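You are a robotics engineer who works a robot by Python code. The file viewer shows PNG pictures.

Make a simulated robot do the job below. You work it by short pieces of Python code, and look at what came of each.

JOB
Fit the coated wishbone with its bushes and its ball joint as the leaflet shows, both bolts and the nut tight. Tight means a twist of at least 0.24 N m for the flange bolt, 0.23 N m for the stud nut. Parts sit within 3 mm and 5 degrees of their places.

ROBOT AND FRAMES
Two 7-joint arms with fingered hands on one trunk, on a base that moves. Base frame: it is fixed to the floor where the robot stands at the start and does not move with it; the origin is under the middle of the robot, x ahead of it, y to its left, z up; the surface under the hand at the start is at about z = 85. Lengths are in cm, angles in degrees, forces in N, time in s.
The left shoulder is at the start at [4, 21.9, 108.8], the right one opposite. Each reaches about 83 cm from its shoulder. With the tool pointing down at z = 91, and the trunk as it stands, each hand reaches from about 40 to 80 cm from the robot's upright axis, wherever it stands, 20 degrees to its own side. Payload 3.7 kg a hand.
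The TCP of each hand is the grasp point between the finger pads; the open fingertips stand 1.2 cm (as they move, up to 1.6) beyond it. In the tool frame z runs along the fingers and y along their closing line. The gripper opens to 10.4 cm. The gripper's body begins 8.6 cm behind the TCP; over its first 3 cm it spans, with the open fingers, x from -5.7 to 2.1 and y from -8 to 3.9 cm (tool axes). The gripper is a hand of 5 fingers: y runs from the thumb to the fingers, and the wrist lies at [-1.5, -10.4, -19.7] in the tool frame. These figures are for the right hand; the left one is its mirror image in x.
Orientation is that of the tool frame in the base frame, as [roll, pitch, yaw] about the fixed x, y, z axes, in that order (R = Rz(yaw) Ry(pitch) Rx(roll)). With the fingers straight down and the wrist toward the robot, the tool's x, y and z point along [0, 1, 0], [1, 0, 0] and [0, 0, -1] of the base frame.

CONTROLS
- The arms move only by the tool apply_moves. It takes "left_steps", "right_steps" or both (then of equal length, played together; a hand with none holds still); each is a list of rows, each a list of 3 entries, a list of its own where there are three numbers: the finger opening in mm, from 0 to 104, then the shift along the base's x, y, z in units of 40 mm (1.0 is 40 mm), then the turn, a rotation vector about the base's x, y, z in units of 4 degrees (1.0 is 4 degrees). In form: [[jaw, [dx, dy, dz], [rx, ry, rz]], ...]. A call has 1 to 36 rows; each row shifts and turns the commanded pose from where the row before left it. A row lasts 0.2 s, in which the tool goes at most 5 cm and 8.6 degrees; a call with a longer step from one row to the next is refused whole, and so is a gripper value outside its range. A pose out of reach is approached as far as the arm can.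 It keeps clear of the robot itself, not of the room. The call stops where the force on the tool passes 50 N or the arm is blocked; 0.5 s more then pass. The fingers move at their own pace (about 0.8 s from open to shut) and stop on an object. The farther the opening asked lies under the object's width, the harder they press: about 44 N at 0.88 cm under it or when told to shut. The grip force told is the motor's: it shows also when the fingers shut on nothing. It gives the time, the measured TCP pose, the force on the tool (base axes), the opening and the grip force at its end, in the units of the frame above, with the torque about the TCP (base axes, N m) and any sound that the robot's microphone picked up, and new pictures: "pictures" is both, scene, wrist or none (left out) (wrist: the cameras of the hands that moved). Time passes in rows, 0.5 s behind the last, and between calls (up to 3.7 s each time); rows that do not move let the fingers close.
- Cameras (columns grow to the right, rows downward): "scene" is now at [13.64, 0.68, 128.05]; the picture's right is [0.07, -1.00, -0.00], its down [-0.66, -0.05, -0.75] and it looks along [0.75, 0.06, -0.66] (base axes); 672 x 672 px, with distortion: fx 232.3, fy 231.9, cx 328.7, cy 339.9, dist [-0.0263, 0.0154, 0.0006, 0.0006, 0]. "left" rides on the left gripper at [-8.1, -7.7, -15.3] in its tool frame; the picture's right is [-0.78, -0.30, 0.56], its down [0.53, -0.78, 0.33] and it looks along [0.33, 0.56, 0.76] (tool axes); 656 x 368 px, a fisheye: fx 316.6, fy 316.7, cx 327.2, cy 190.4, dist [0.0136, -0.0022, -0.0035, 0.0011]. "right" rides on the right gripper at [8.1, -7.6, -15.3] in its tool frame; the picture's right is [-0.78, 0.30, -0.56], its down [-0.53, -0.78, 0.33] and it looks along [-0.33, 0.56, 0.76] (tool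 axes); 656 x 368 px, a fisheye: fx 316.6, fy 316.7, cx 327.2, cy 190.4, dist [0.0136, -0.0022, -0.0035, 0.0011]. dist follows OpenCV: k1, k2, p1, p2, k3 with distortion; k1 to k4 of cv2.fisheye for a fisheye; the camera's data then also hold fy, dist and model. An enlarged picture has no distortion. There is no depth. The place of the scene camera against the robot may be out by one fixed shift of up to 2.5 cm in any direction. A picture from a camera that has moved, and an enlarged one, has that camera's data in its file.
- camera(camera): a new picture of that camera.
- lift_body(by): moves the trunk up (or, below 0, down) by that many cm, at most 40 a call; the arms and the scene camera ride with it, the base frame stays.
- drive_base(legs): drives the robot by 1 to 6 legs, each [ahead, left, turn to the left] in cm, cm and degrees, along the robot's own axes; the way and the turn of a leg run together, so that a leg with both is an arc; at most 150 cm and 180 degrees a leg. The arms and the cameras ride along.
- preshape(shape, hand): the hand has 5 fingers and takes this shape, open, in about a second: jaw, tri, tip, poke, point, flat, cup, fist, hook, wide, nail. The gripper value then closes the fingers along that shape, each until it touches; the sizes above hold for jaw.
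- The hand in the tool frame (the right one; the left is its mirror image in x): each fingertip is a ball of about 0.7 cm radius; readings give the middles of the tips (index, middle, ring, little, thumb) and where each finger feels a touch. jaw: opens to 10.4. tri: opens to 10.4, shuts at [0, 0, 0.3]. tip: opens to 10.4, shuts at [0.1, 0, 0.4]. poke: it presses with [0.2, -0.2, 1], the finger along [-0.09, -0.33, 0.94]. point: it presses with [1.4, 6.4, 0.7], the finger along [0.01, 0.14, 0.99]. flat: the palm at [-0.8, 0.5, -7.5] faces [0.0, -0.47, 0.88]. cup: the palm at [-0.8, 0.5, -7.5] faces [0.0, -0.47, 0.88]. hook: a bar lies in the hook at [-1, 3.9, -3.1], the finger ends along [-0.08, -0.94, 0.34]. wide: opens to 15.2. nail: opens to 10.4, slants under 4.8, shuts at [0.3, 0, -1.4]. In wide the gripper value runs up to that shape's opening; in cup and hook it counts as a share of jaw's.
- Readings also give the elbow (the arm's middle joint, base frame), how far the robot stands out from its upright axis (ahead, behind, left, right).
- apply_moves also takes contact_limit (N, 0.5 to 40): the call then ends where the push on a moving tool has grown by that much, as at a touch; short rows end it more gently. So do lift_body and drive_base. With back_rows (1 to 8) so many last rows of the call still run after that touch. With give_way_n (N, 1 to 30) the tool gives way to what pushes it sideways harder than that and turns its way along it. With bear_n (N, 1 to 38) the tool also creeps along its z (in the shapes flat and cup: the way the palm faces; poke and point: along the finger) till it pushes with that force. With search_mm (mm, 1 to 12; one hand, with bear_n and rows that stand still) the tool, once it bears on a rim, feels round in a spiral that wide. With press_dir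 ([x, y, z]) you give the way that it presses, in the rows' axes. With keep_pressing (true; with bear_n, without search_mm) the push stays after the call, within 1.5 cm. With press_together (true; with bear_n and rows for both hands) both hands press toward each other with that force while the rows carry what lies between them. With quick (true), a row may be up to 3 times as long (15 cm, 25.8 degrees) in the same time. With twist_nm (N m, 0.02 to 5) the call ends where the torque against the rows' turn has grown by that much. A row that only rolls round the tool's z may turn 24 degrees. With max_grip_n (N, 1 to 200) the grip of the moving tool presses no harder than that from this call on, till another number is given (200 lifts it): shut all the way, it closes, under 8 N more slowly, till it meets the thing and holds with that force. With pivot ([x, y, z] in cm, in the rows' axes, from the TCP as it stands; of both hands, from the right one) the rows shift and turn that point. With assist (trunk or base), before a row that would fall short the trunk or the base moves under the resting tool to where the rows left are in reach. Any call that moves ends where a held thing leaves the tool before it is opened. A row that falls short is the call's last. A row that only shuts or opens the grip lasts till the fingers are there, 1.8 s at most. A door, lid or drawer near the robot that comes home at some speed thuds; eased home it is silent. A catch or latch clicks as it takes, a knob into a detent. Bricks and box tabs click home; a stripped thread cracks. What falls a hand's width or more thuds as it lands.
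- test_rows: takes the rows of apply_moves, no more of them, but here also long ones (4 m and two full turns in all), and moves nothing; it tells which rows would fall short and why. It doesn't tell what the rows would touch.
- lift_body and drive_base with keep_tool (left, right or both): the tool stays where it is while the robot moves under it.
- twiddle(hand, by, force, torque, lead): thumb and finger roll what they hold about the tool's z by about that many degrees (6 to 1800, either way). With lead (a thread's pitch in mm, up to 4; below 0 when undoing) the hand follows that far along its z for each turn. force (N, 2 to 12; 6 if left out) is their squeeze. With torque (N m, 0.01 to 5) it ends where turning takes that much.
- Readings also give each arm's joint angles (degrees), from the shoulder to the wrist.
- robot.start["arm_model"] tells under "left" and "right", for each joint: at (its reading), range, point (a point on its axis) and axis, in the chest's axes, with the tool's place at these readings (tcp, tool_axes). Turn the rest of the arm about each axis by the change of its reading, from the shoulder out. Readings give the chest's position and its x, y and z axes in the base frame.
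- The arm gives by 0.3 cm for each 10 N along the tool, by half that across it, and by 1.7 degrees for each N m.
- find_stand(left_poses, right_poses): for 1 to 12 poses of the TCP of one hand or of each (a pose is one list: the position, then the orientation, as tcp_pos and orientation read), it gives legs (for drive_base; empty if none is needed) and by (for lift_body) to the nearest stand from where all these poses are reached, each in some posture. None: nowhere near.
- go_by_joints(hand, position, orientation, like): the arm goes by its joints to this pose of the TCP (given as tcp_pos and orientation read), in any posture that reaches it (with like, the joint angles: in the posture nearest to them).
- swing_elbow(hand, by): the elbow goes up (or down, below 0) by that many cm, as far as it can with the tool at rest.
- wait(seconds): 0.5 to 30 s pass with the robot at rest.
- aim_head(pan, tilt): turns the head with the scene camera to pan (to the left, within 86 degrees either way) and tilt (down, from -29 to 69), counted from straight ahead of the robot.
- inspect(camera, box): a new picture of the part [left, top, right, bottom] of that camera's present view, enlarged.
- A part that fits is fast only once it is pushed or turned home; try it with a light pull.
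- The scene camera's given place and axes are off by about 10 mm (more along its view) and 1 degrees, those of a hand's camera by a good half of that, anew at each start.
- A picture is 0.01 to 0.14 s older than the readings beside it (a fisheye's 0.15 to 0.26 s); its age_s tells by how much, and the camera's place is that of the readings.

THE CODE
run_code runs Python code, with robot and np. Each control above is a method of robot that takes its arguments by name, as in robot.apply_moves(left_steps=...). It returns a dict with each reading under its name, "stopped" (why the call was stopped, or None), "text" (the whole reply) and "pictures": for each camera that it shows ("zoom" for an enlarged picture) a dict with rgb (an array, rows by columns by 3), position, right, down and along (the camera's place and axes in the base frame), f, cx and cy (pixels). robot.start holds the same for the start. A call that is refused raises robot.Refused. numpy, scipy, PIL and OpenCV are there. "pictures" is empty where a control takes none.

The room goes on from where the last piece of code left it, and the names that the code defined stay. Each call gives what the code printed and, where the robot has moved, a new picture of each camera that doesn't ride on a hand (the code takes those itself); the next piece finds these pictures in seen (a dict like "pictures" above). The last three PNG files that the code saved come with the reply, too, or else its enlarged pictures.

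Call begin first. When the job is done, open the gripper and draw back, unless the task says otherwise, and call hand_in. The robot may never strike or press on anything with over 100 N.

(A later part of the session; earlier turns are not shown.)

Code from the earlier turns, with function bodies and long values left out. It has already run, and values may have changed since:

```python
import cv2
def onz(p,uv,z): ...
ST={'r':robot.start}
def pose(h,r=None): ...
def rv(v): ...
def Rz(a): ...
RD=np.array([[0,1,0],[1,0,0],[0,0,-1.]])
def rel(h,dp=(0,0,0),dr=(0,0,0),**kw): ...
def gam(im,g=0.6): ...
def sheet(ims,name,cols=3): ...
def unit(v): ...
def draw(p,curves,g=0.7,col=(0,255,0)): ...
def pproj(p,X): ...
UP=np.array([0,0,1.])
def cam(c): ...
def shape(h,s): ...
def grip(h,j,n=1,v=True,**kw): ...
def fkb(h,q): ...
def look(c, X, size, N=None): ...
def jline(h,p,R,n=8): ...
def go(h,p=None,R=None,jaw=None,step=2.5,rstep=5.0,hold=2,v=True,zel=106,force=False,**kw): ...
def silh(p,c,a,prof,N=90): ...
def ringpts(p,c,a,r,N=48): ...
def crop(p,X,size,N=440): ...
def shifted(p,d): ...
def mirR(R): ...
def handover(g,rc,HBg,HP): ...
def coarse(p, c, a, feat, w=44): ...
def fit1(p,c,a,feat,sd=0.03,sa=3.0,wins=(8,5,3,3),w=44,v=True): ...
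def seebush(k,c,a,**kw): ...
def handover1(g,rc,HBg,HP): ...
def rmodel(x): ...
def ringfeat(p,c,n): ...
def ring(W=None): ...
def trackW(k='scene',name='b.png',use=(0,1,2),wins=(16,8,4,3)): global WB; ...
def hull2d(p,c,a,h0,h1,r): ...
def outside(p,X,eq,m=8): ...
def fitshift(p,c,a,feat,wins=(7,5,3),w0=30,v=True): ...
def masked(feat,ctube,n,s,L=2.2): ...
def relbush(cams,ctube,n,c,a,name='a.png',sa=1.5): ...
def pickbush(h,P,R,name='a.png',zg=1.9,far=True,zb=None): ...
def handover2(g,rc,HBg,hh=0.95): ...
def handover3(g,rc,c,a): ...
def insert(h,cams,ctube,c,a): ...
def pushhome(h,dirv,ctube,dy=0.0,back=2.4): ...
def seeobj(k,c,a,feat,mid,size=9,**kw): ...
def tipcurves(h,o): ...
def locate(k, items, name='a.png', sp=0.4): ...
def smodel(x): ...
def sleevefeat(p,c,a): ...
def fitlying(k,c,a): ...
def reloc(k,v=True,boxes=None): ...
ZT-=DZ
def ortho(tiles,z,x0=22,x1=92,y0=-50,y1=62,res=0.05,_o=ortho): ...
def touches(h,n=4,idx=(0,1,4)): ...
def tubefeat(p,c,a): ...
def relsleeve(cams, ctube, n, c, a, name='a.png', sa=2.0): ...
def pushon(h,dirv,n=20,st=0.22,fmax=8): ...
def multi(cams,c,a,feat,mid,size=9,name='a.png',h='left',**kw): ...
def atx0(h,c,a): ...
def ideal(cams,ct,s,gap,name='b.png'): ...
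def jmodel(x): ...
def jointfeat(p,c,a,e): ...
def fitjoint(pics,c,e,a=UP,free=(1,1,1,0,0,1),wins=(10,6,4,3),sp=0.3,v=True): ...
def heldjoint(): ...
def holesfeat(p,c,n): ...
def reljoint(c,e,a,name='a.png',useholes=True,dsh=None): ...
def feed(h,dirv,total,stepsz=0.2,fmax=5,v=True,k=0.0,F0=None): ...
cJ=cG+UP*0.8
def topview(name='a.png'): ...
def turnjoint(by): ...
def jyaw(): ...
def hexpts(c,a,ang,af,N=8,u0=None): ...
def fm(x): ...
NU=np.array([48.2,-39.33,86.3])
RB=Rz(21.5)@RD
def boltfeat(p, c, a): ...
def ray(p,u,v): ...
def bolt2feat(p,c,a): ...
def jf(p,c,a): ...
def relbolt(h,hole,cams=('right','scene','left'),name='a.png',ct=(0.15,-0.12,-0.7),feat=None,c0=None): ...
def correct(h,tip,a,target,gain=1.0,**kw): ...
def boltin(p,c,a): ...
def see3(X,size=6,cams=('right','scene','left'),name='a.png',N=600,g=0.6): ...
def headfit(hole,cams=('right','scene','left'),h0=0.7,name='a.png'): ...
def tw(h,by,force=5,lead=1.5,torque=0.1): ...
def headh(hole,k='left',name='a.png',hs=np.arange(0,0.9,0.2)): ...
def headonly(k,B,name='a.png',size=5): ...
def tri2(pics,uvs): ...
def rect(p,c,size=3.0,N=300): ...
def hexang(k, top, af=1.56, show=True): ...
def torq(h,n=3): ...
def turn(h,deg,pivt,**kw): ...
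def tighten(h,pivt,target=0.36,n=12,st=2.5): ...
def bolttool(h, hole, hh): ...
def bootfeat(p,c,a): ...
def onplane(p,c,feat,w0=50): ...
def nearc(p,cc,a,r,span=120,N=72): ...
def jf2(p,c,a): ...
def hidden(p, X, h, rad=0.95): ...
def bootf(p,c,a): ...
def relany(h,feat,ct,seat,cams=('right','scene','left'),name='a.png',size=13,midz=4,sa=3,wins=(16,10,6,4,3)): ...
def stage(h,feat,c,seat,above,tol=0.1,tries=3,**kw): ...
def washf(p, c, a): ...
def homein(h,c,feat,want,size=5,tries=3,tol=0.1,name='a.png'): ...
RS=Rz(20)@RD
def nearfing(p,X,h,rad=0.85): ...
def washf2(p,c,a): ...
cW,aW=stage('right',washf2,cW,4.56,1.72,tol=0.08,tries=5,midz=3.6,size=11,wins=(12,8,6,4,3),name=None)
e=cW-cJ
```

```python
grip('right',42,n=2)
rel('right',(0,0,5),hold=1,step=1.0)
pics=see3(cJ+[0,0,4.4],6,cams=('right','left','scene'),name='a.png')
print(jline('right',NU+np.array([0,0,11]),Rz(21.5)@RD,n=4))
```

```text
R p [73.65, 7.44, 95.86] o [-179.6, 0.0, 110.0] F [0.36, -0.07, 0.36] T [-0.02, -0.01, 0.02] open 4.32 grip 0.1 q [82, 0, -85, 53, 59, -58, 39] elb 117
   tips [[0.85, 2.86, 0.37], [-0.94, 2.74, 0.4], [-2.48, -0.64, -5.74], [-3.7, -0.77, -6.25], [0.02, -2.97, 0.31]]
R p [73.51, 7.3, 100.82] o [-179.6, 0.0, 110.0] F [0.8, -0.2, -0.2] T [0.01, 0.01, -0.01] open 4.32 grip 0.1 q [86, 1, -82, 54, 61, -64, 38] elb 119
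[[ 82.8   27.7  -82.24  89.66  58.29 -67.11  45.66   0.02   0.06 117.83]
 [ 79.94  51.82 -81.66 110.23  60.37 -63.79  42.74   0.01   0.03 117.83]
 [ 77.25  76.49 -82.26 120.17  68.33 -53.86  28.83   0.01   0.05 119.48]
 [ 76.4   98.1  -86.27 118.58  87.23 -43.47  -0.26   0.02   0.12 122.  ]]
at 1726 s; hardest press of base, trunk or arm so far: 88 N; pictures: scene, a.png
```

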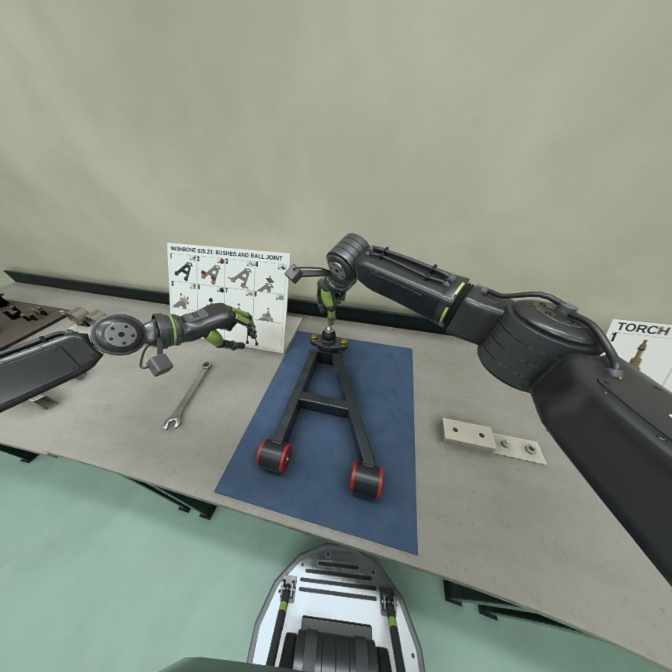

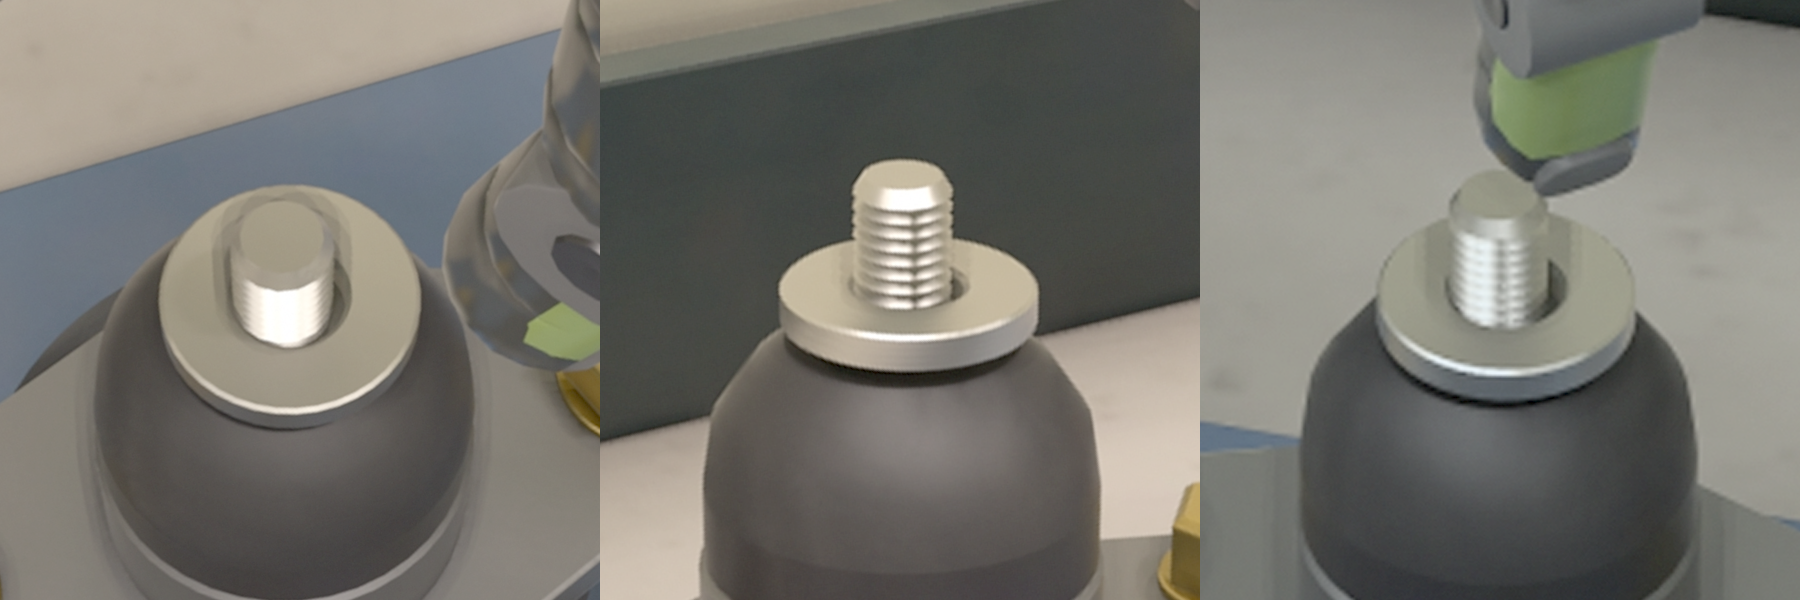

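```python
ps=cam('scene'); print(onz(ps,(572,424),ZT),onz(ps,(660,441),ZT))
go('right',np.array([60,-18,101]),Rz(10)@RD,hold=0)
go('right',NU+np.array([0,1,11]),RB)
shape('right','nail'); grip('right',28,n=2)
go('right',NU-RB@np.array([0.25,0,0])+np.array([0,0,1.0]),RB,step=1.5)
xx,o0=reloc('right'); p0,R0=pose('right')
a,im,cc=hexang('right',NU-xx[:3],af=1.62); print(a,'in tool',R0.T@(cc-p0),'true',cc+xx[:3])
pics=[crop(look(k,NU,9),NU,7,600) for k in ('right','scene')]
sheet([cv2.resize(im,(600,600))]+[gam(p['rgb'],0.9) for p in pics],'a.png',3)
```

```text
[ 55.78 -52.99  85.15] [ 53.64 -68.72  85.15]
R p [59.89, -18.37, 101.01] o [179.9, 0.0, 100.1] F [-0.6, 0.5, -0.8] T [-0.01, -0.02, 0.0] open 4.32 grip 0.0 q [84, 54, -81, 115, 59, -72, 54] elb 118
R p [48.55, -38.24, 97.2] o [179.8, -0.1, 111.1] F [-0.26, -0.17, -0.26] T [0.0, 0.0, -0.01] open 4.32 grip 0.2 q [75, 97, -82, 120, 85, -46, 4] elb 121
R p [48.55, -38.24, 97.2] o [179.8, -0.1, 111.1] F [0.0, 0.2, -0.1] T [0.01, -0.02, 0.02] open 2.71 grip 0.1 q [74, 97, -82, 120, 85, -46, 4] elb 121
   tips [[0.39, 2.06, -1.37], [-0.92, -0.42, -4.81], [-2.47, -0.63, -5.57], [-3.53, -0.8, -6.16], [0.31, -2.15, -1.54]]
R p [48.14, -39.47, 87.23] o [-179.8, 0.2, 111.5] F [0.69, -0.07, -0.12] T [-0.01, 0.02, 0.0] open 2.72 grip 0.0 q [67, 92, -95, 113, 75, -27, 5] elb 120
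  reloc right n 211 shift [0.11 0.15 0.22] rot [ 0.04  0.09 -0.04] sd [0.   0.01 0.01 0.02 0.01 0.01] spread [16.72  6.78]
22.057271787510768 in tool [0.01 0.1  1.15] true [ 48.33 -39.28  86.3 ]
at 1738 s; hardest press of base, trunk or arm so far: 88 N; pictures: scene, a.png
```

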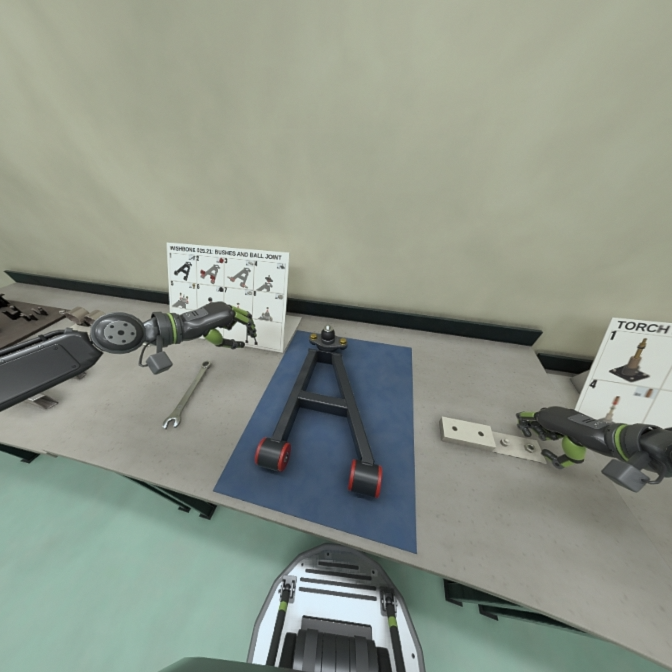

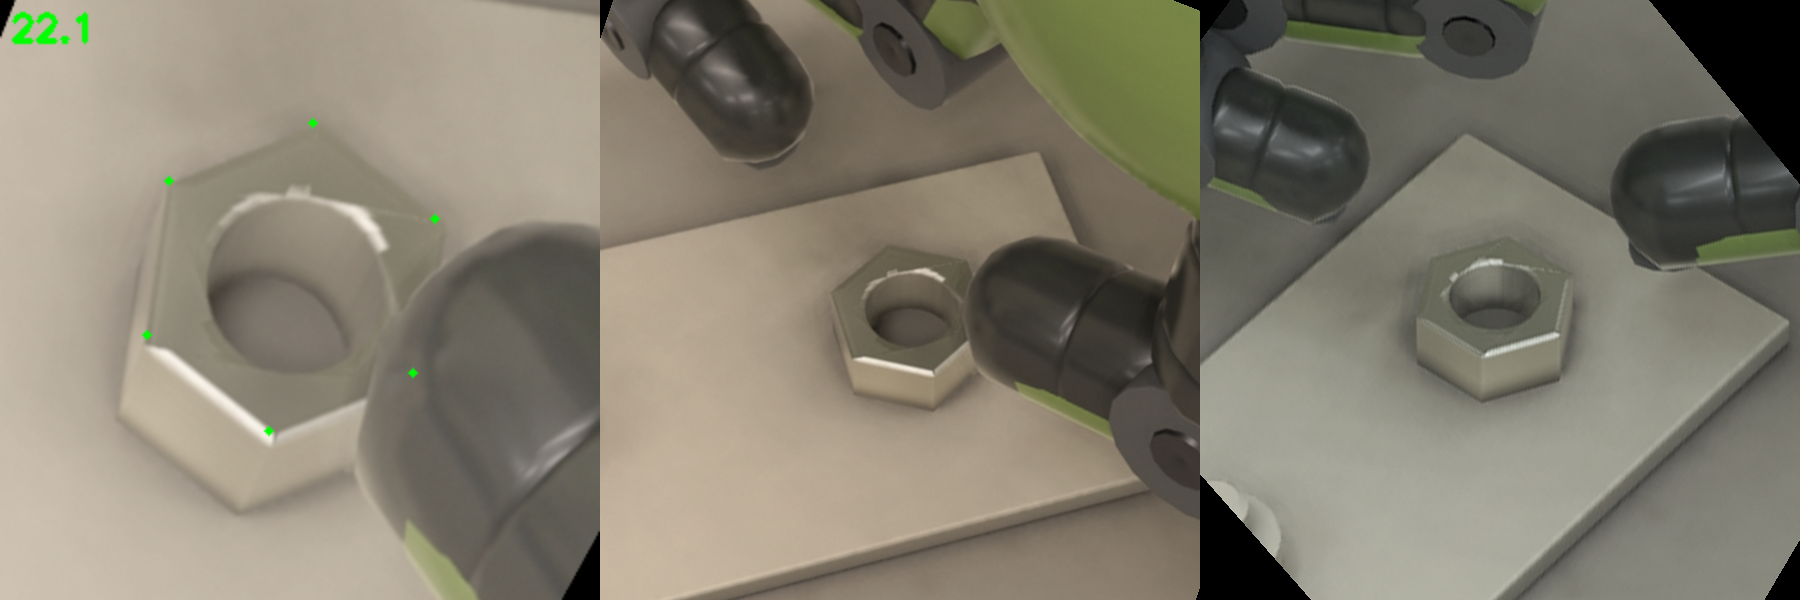

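```python
go('right',p0+R0@np.array([-0.36,0.1,2.1]),RB,step=0.8)
xx,o0=reloc('right'); p0,R0=pose('right')
NT=np.array([48.33,-39.28,86.2])
a,im,cc=hexang('right',NT-xx[:3],af=1.64); print(a,'in tool',R0.T@(cc-p0),'true',cc+xx[:3])
a2,im2,cc2=hexang('scene',NT,af=1.64); print(a2,cc2)
pics=[crop(look(k,NU,9),NU,7,600) for k in ('right','scene')]
sheet([cv2.resize(im,(600,600))]+[gam(p['rgb'],0.9) for p in pics],'a.png',3)
print(ST['r']['right_fingertips'])
```

```text
R p [48.45, -39.77, 85.13] o [-179.8, 0.2, 111.5] F [-0.12, 0.17, 0.14] T [0.0, -0.01, 0.0] open 2.72 grip 0.1 q [65, 90, -96, 110, 73, -24, 6] elb 120
  reloc right n 166 shift [0.07 0.12 0.13] rot [-0.02  0.   -0.  ] sd [0.   0.01 0.01 0.01 0.01 0.01] spread [14.98  7.59]
21.282316692616014 in tool [ 0.35 -0.05 -0.94] true [ 48.35 -39.34  86.2 ]
22.038686128722958 [ 48.37 -39.47  86.2 ]
[[0.18, 2.14, -1.39], [-0.91, -0.34, -4.68], [-2.47, -0.63, -5.57], [-3.53, -0.8, -6.16], [0.24, -2.16, -1.57]]
at 1740 s; hardest press of base, trunk or arm so far: 88 N; pictures: scene, a.png
```

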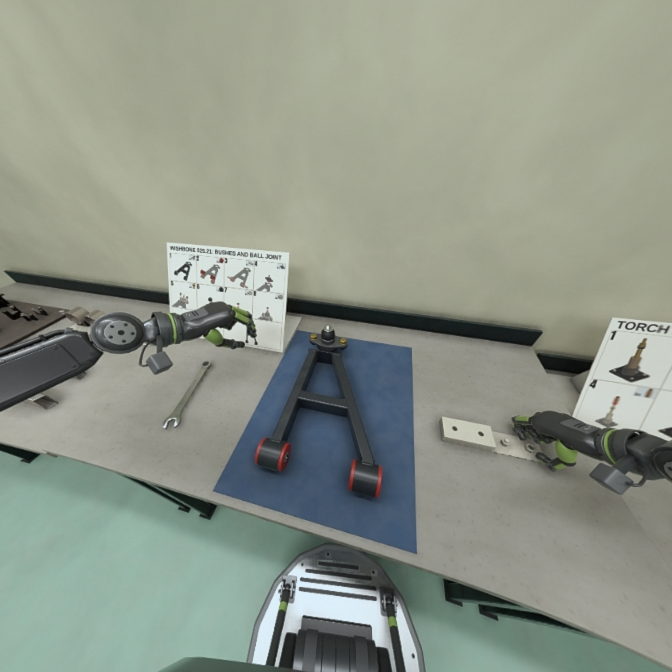

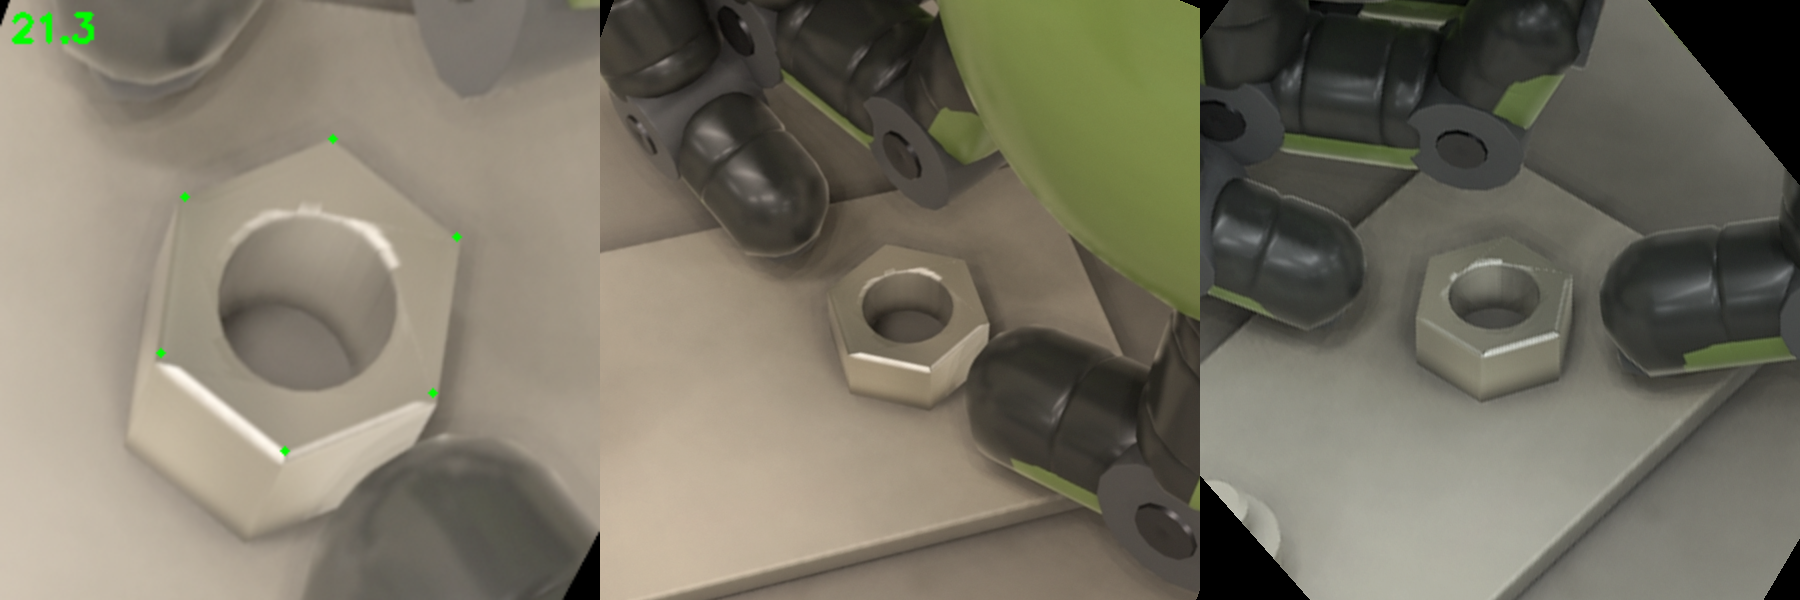

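```python
feed('right',-UP,1.0,stepsz=0.12,fmax=2.5)
grip('right',4,max_grip_n=6)
touches('right',n=4)
pics=see3(NT+[0,0,-0.2],5,cams=('right','scene'),g=0.9)
```

```text
0.16:0.1(-0.3,0.2) 0.25:-0.3(0.1,-0.0) 0.31:-0.2(0.0,-0.1) 0.40:-0.8(-0.3,0.1) 0.41:-2.6(-0.1,0.7)
R p [48.4, -39.72, 84.69] o [-180.0, -0.3, 111.7] F [0.54, 0.08, 2.95] T [0.01, -0.01, -0.03] open 1.74 grip 0.1 q [64, 89, -97, 110, 75, -23, 5] elb 120
   right_touch : [[0.6, 1.37, -0.81], None, None, None, [0.17, -1.34, -1.11]]
   tips [[0.32, 1.35, -1.39], [-0.91, -0.34, -4.68], [-2.47, -0.63, -5.57], [-3.53, -0.8, -6.16], [0.19, -1.73, -1.5]]
  touch [[0.23, 1.04, -1.01], [nan, nan, nan], [0.19, -0.99, -1.36]] tips [[0.33, 1.24, -1.42], [-0.82, -0.32, -5.5], [0.32, -1.56, -1.5]] open 1.32 grip 5.9 F [-0.11 -0.46  2.97]
at 1749 s; hardest press of base, trunk or arm so far: 88 N; pictures: scene, a.png
```

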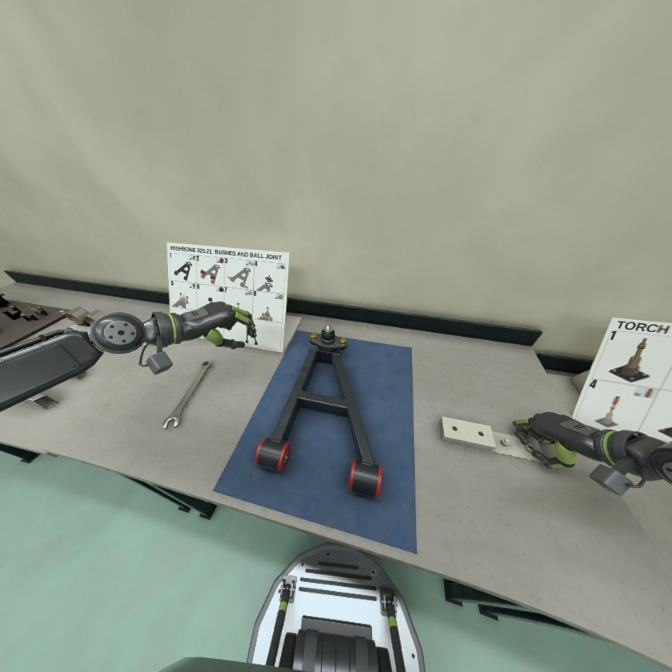

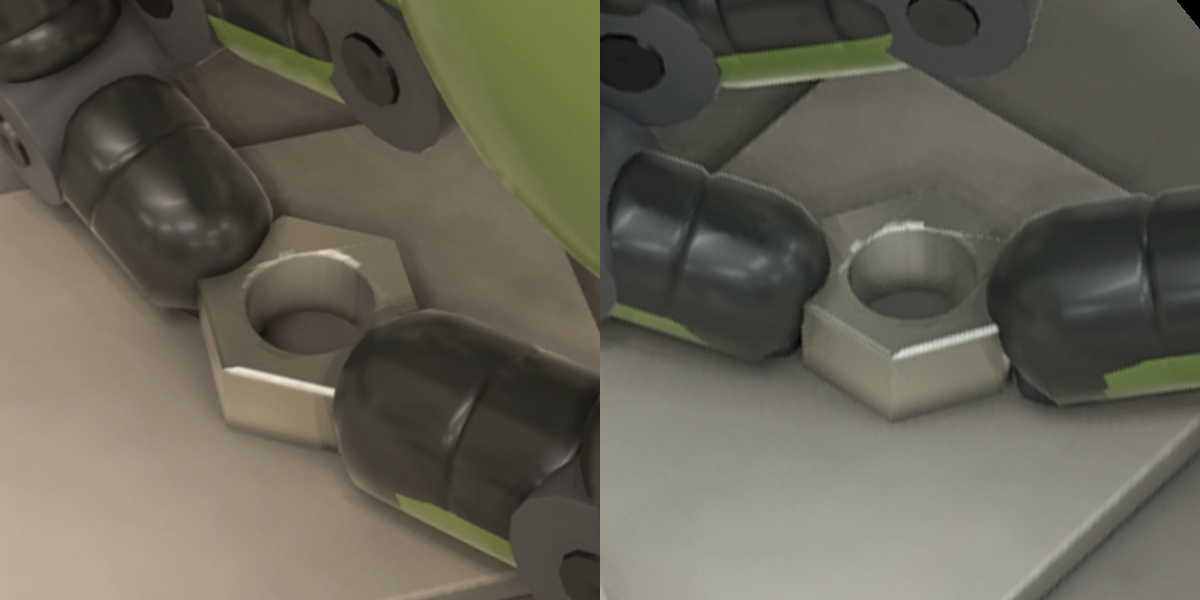

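```python
rel('right',(0,0,0.7),hold=1,step=0.35)
touches('right',n=3)
touches('right',n=5)
touches('right',n=5)
p0,R0=pose('right')
pics=see3(p0+R0@np.array([0.3,0,-1.1]),5,cams=('right','scene'),g=0.9)
```

```text
R p [48.32, -39.87, 85.33] o [-179.9, -0.3, 111.6] F [-0.4, -0.9, -0.5] T [0.0, 0.01, 0.02] open 1.29 grip 5.6 q [65, 90, -96, 110, 76, -24, 4] elb 120
   right_touch : [[0.07, 0.77, -1.17], None, None, None, [0.22, -0.86, -1.35]]
  touch [[0.07, 0.82, -1.21], [nan, nan, nan], [0.15, -0.9, -1.24]] tips [[0.33, 1.24, -1.42], [-0.86, -0.21, -5.91], [0.32, -1.55, -1.5]] open 1.29 grip 5.5 F [-0.07 -0.12  0.15] 
  touch [[0.08, 0.82, -1.19], [nan, nan, nan], [0.2, -0.9, -1.3]] tips [[0.33, 1.24, -1.42], [-0.86, -0.21, -5.91], [0.32, -1.55, -1.5]] open 1.29 grip 6.2 F [ 0.08 -0.1   0.  ] 
  touch [[0.1, 0.81, -1.1], [nan, nan, nan], [0.19, -0.91, -1.29]] tips [[0.33, 1.24, -1.42], [-0.86, -0.21, -5.91], [0.32, -1.55, -1.5]] open 1.28 grip 5.9 F [-0.22  0.   -0.09]
at 1756 s; hardest press of base, trunk or arm so far: 88 N; pictures: scene, a.png
```

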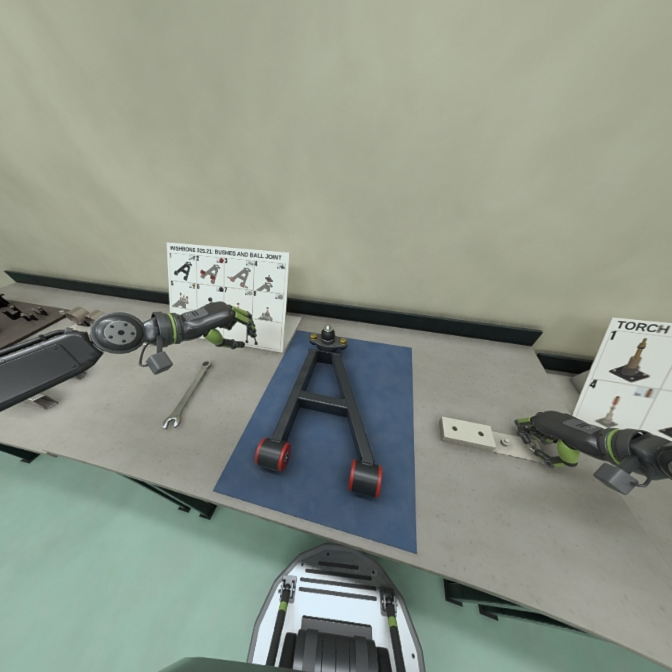

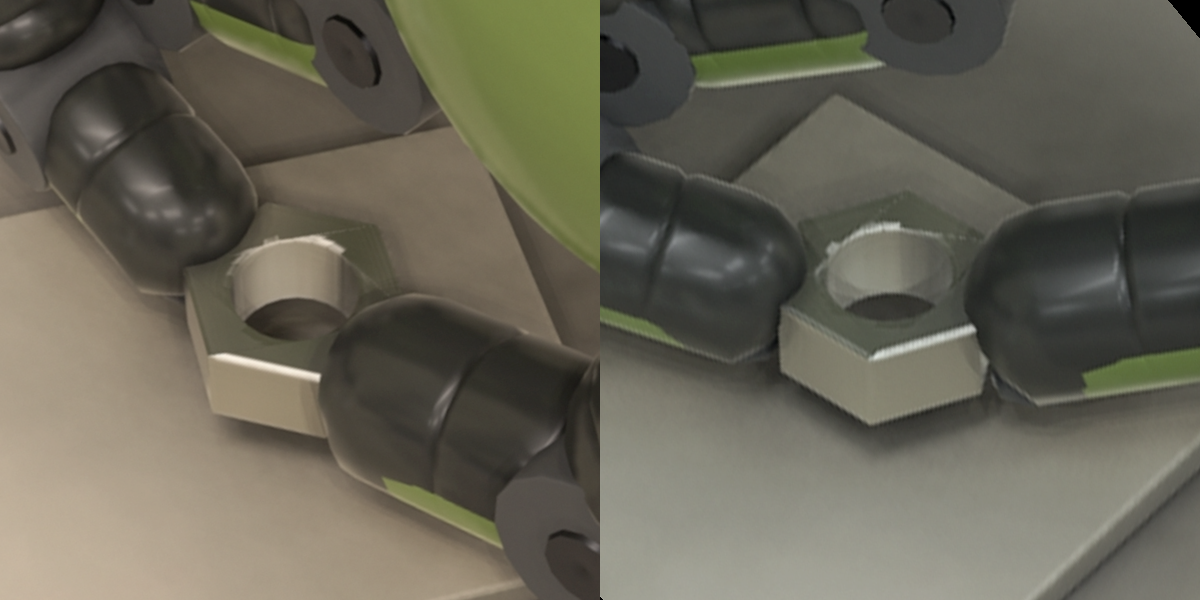

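```python
p0,R0=pose('right')
go('right',p0+np.array([0,0.3,3.7]),RB,step=0.8,hold=0)
go('right',np.array([66,-11,90.5]),RS,step=1.5,hold=0)
go('right',np.array([72.5,1.5,97.4]),RS,step=1.2)
touches('right',n=1)
go('right',cJ+np.array([0,0,6.1])-RS@np.array([0.2,-0.05,0]),RS,step=1.0)
touches('right',n=1)
pics=see3(cJ+[0,0,6.0],6)
```

```text
R p [48.15, -39.41, 88.96] o [179.8, 0.3, 111.7] F [0.4, -0.1, -0.3] T [0.01, 0.0, 0.03] open 1.28 grip 6.1 q [67, 93, -92, 115, 77, -29, 4] elb 121
   right_touch : [[0.08, 0.73, -1.03], None, None, None, [0.21, -0.89, -1.27]]
R p [65.97, -11.08, 90.49] o [-180.0, -0.1, 109.9] F [0.5, 0.7, 0.6] T [-0.01, -0.02, 0.02] open 1.25 grip 5.7 q [74, 38, -86, 94, 51, -56, 46] elb 114
   right_touch : [[0.03, 0.71, -1.05], None, None, None, [0.19, -1.09, -1.44]]
R p [72.49, 1.61, 97.4] o [179.8, 0.1, 110.0] F [0.16, 0.3, 0.17] T [-0.02, -0.01, -0.02] open 1.25 grip 5.6 q [82, 13, -83, 68, 57, -62, 41] elb 116
   right_touch : [[0.17, 0.68, -1.13], None, None, None, [0.2, -0.99, -1.41]]
  touch [[0.08, 0.74, -1.09], [nan, nan, nan], [0.21, -1.0, -1.42]] tips [[0.33, 1.24, -1.42], [-0.86, -0.21, -5.91], [0.3, -1.49, -1.52]] open 1.25 grip 6.0 F [ 0.1   0.22 -0.45] 
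R p [73.67, 6.84, 97.56] o [179.9, 0.1, 110.0] F [0.32, -0.28, -0.22] T [0.02, -0.03, 0.03] open 1.26 grip 6.0 q [82, 2, -82, 55, 57, -61, 38] elb 117
   right_touch : [[0.14, 0.74, -1.13], None, None, None, [0.09, -1.0, -1.24]]
  touch [[0.21, 0.7, -1.13], [nan, nan, nan], [0.04, -0.97, -1.32]] tips [[0.33, 1.24, -1.42], [-0.86, -0.21, -5.91], [0.21, -1.52, -1.54]] open 1.26 grip 6.5 F [-0.1  -0.34  0.18]
at 1772 s; hardest press of base, trunk or arm so far: 88 N; pictures: scene, a.png
```

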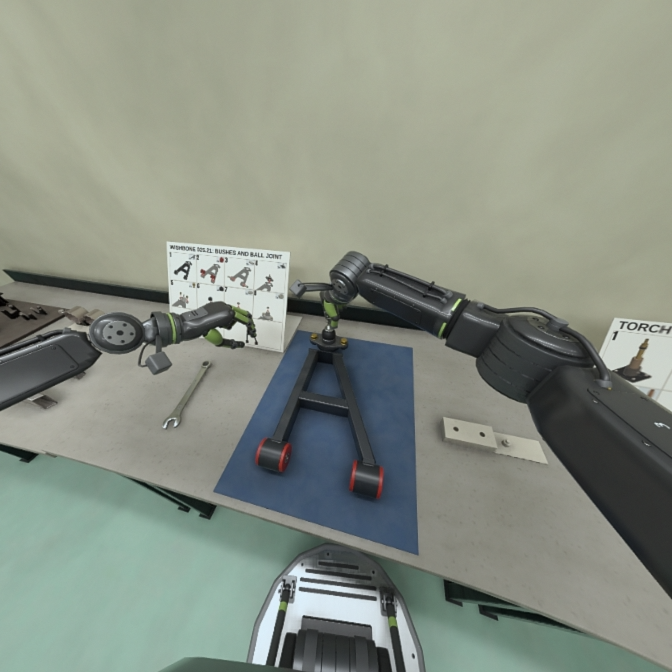

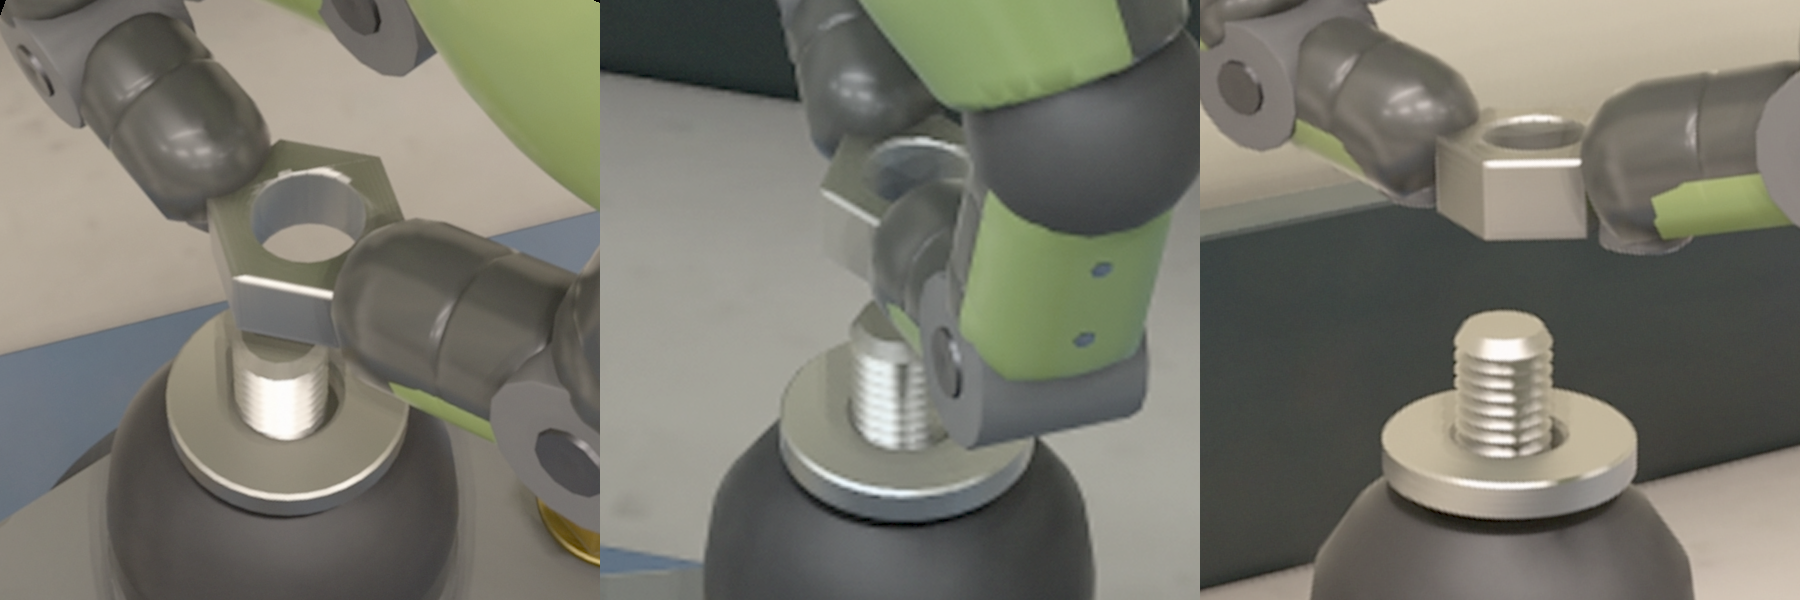

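```python
NH=0.84
def occl(p,X,h,ext=0.05):
    # hidden behind (or touching) the distal links of index and thumb in the nail shape
    p0,R0=pose(h); tips=np.array(ST['r'][h+'_fingertips']); o=p['position']; k=np.zeros(len(X),bool); V=X-o; L=np.linalg.norm(V,axis=1); V=V/L[:,None]
    pts=[(tips[4]+np.array([0,-1,0])*s,0.85) for s in np.arange(0,2.6,0.4)]+[(tips[4]+np.array([0,-2.4,-1])*1+np.array([0,0,-s]),1.2) for s in np.arange(0,4,0.5)]+[(tips[0]+np.array([0,1,-0.4])*s,0.8) for s in np.arange(0,2.2,0.4)]
    for q,rad in pts:
        Q=p0+R0@q; tt=V@(Q-o); dist=np.linalg.norm((Q-o)-V*tt[:,None],axis=1); k|=(dist<rad+ext)&(tt<L+0.15)
    return k
def nutf(p,c,a,h='right'):   # c: middle of the underside
    e=pose(h)[1][:,1]; e=rv(UP*ST.get('nyaw',0))@e; e=unit(e-a*(e@a)); t=np.cross(a,e); v=unit(p['position']-c); segs=[]
    cor=lambda j,z,r=0.981: c+a*z+r*(e*np.cos(np.radians(60*j+30))+t*np.sin(np.radians(60*j+30)))
    vis=[(e*np.cos(np.radians(60*j))+t*np.sin(np.radians(60*j)))@v>0.05 for j in range(6)]
    for j in range(6):
        if vis[j]: segs.append((cor(j-1,0.01),cor(j,0.01)))
        else: segs.append((cor(j-1,NH-0.02,0.96),cor(j,NH-0.02,0.96)))
        if vis[j] or vis[(j+1)%6]: segs.append((cor(j,0.05),cor(j,NH-0.08)))
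    X=[];N=[]
    for A,B in segs:
        uv=pproj(p,np.array([A,B])); d=unit(uv[1]-uv[0]); 
        for s in np.linspace(0.15,0.85,6): X.append(A+(B-A)*s); N.append([d[1],-d[0]])
    X=np.array(X);N=np.array(N); k=~occl(p,X,h); X2,n2=ringpts(p,c+a*NH,a,0.545,28); k2=~occl(p,X2,h)
    return [(X[k],N[k],0,'g'),(X2[k2],n2[k2],0,'g')]
cN,aN=relany('right',nutf,(0.15,-0.15,-0.6),5.7,midz=3.8,size=11.5,wins=(12,8,6,4,3),sa=6)
```

```text
n 135 off fwd -0.29 left -0.23 above seat 1.33 tilt fwd 1.7 left 1.1 in tool [ 0.24 -0.3  -0.73]
at 1772 s; hardest press of base, trunk or arm so far: 88 N; pictures: a.png
```

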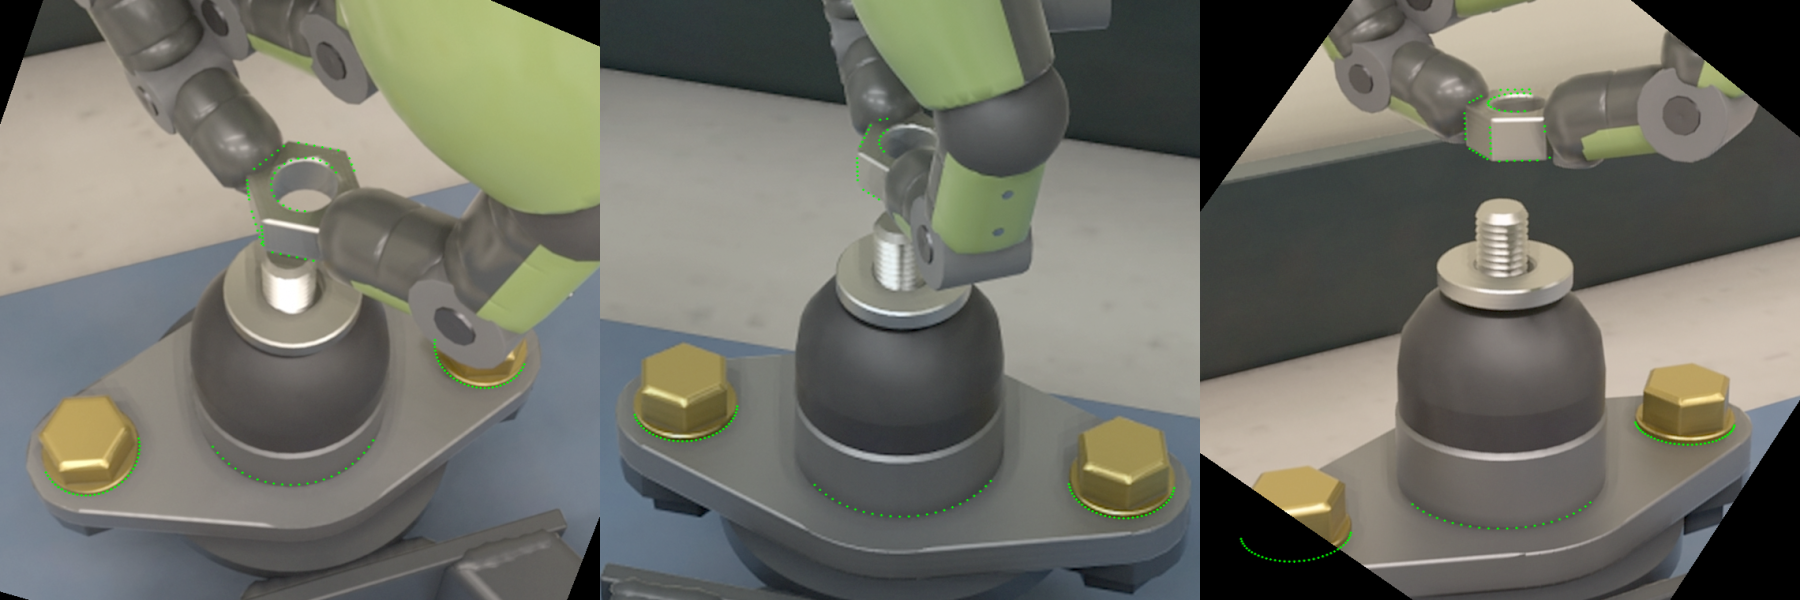

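```python
ST['nyaw']=-2
cN,aN=stage('right',nutf,cN,5.7,0.3,tol=0.07,tries=5,midz=3.8,size=11.5,wins=(10,7,5,4,3),sa=5,name=None)
def closeup(c,a,name='a.png'):
    ims=[]
    for k in ('right','scene','left'):
        full=cam(k); mid=cJ+[0,0,3.8]; q=crop(look(k,mid,13.5,full),mid,11.5,760); d=fitshift(q,cJ,UP,jf2,w0=24,v=False)['position']-q['position']
        X=cJ+[0,0,5.8]; q=shifted(crop(look(k,X-d,6,full),X-d,4.5,600),d)
        ims.append(draw(q,[f[0] for f in nutf(q,c,a)]+[nearc(q,cJ+[0,0,5.55],UP,0.49,200,36)[0],np.array([cJ+[0,0,z] for z in np.arange(4.6,7.2,0.2)])],g=0.7))
    sheet(ims,name,3)
closeup(cN,aN)
```

```text
F [-0.05 -0.12 -0.1 ]
  n 147 off fwd 0.07 left 0.04 above seat 0.38 tilt fwd 1.7 left 2.0 in tool [ 0.27 -0.2  -0.73]
   F [0.02 0.   0.12]
  n 133 off fwd -0.05 left -0.01 above seat 0.41 tilt fwd 1.7 left 1.4 in tool [ 0.26 -0.51 -0.87]
at 1775 s; hardest press of base, trunk or arm so far: 88 N; pictures: scene, a.png
```

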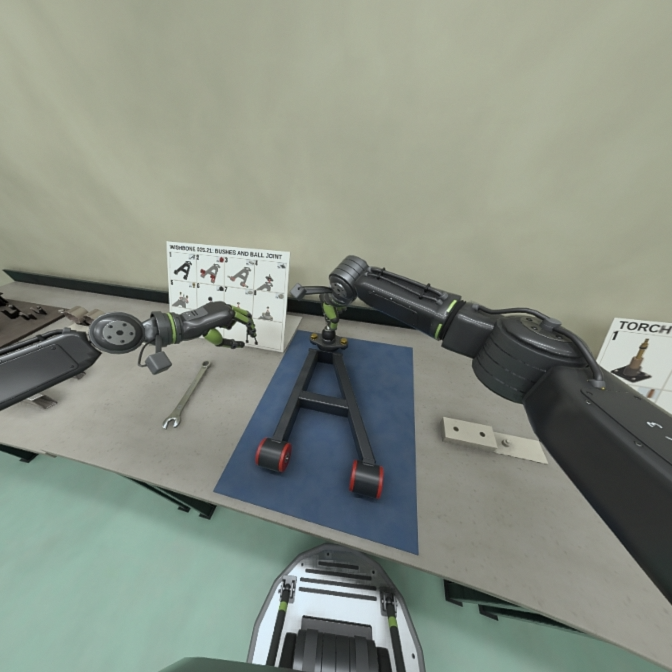

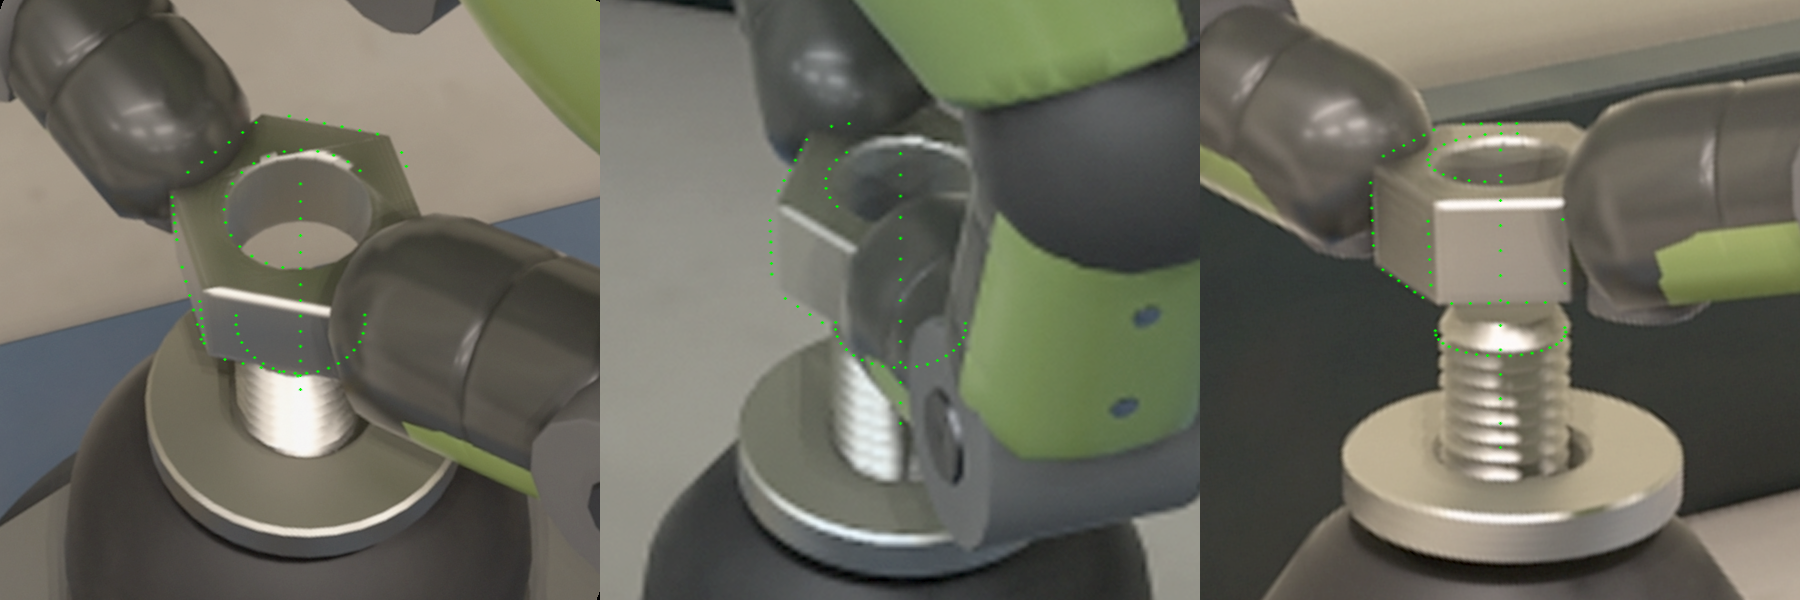

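```python
feed('right',-UP,0.9,stepsz=0.1,fmax=1.6)
touches('right',n=1)
p0,R0=pose('right')
cN,aN=relany('right',nutf,(0.25,-0.3,-0.75),5.7,midz=3.8,size=11.5,wins=(12,8,6,4,3),sa=5,name=None)
closeup(cN,aN)
```

```text
0.05:0.1(-0.1,-0.1) 0.07:0.1(0.2,0.0) 0.28:0.0(0.3,0.0) 0.38:0.1(0.1,0.6) 0.43:0.1(0.1,0.2) 0.55:-0.1(0.2,-0.4) 0.54:0.5(0.4,-1.1) 0.63:-0.4(-1.0,-0.2) 0.63:-0.9(-2.5,0.2)
  touch [[0.02, 0.77, -0.99], [nan, nan, nan], [0.21, -1.05, -1.39]] tips [[0.33, 1.24, -1.42], [-0.86, -0.21, -5.91], [0.21, -1.52, -1.53]] open 1.21 grip 5.8 F [ 2.68 -0.41  0.73] 
  n 137 off fwd -0.07 left 0.01 above seat -0.41 tilt fwd 0.0 left -0.2 in tool [ 0.29 -0.45 -0.68]
at 1785 s; hardest press of base, trunk or arm so far: 88 N; pictures: scene, a.png
```

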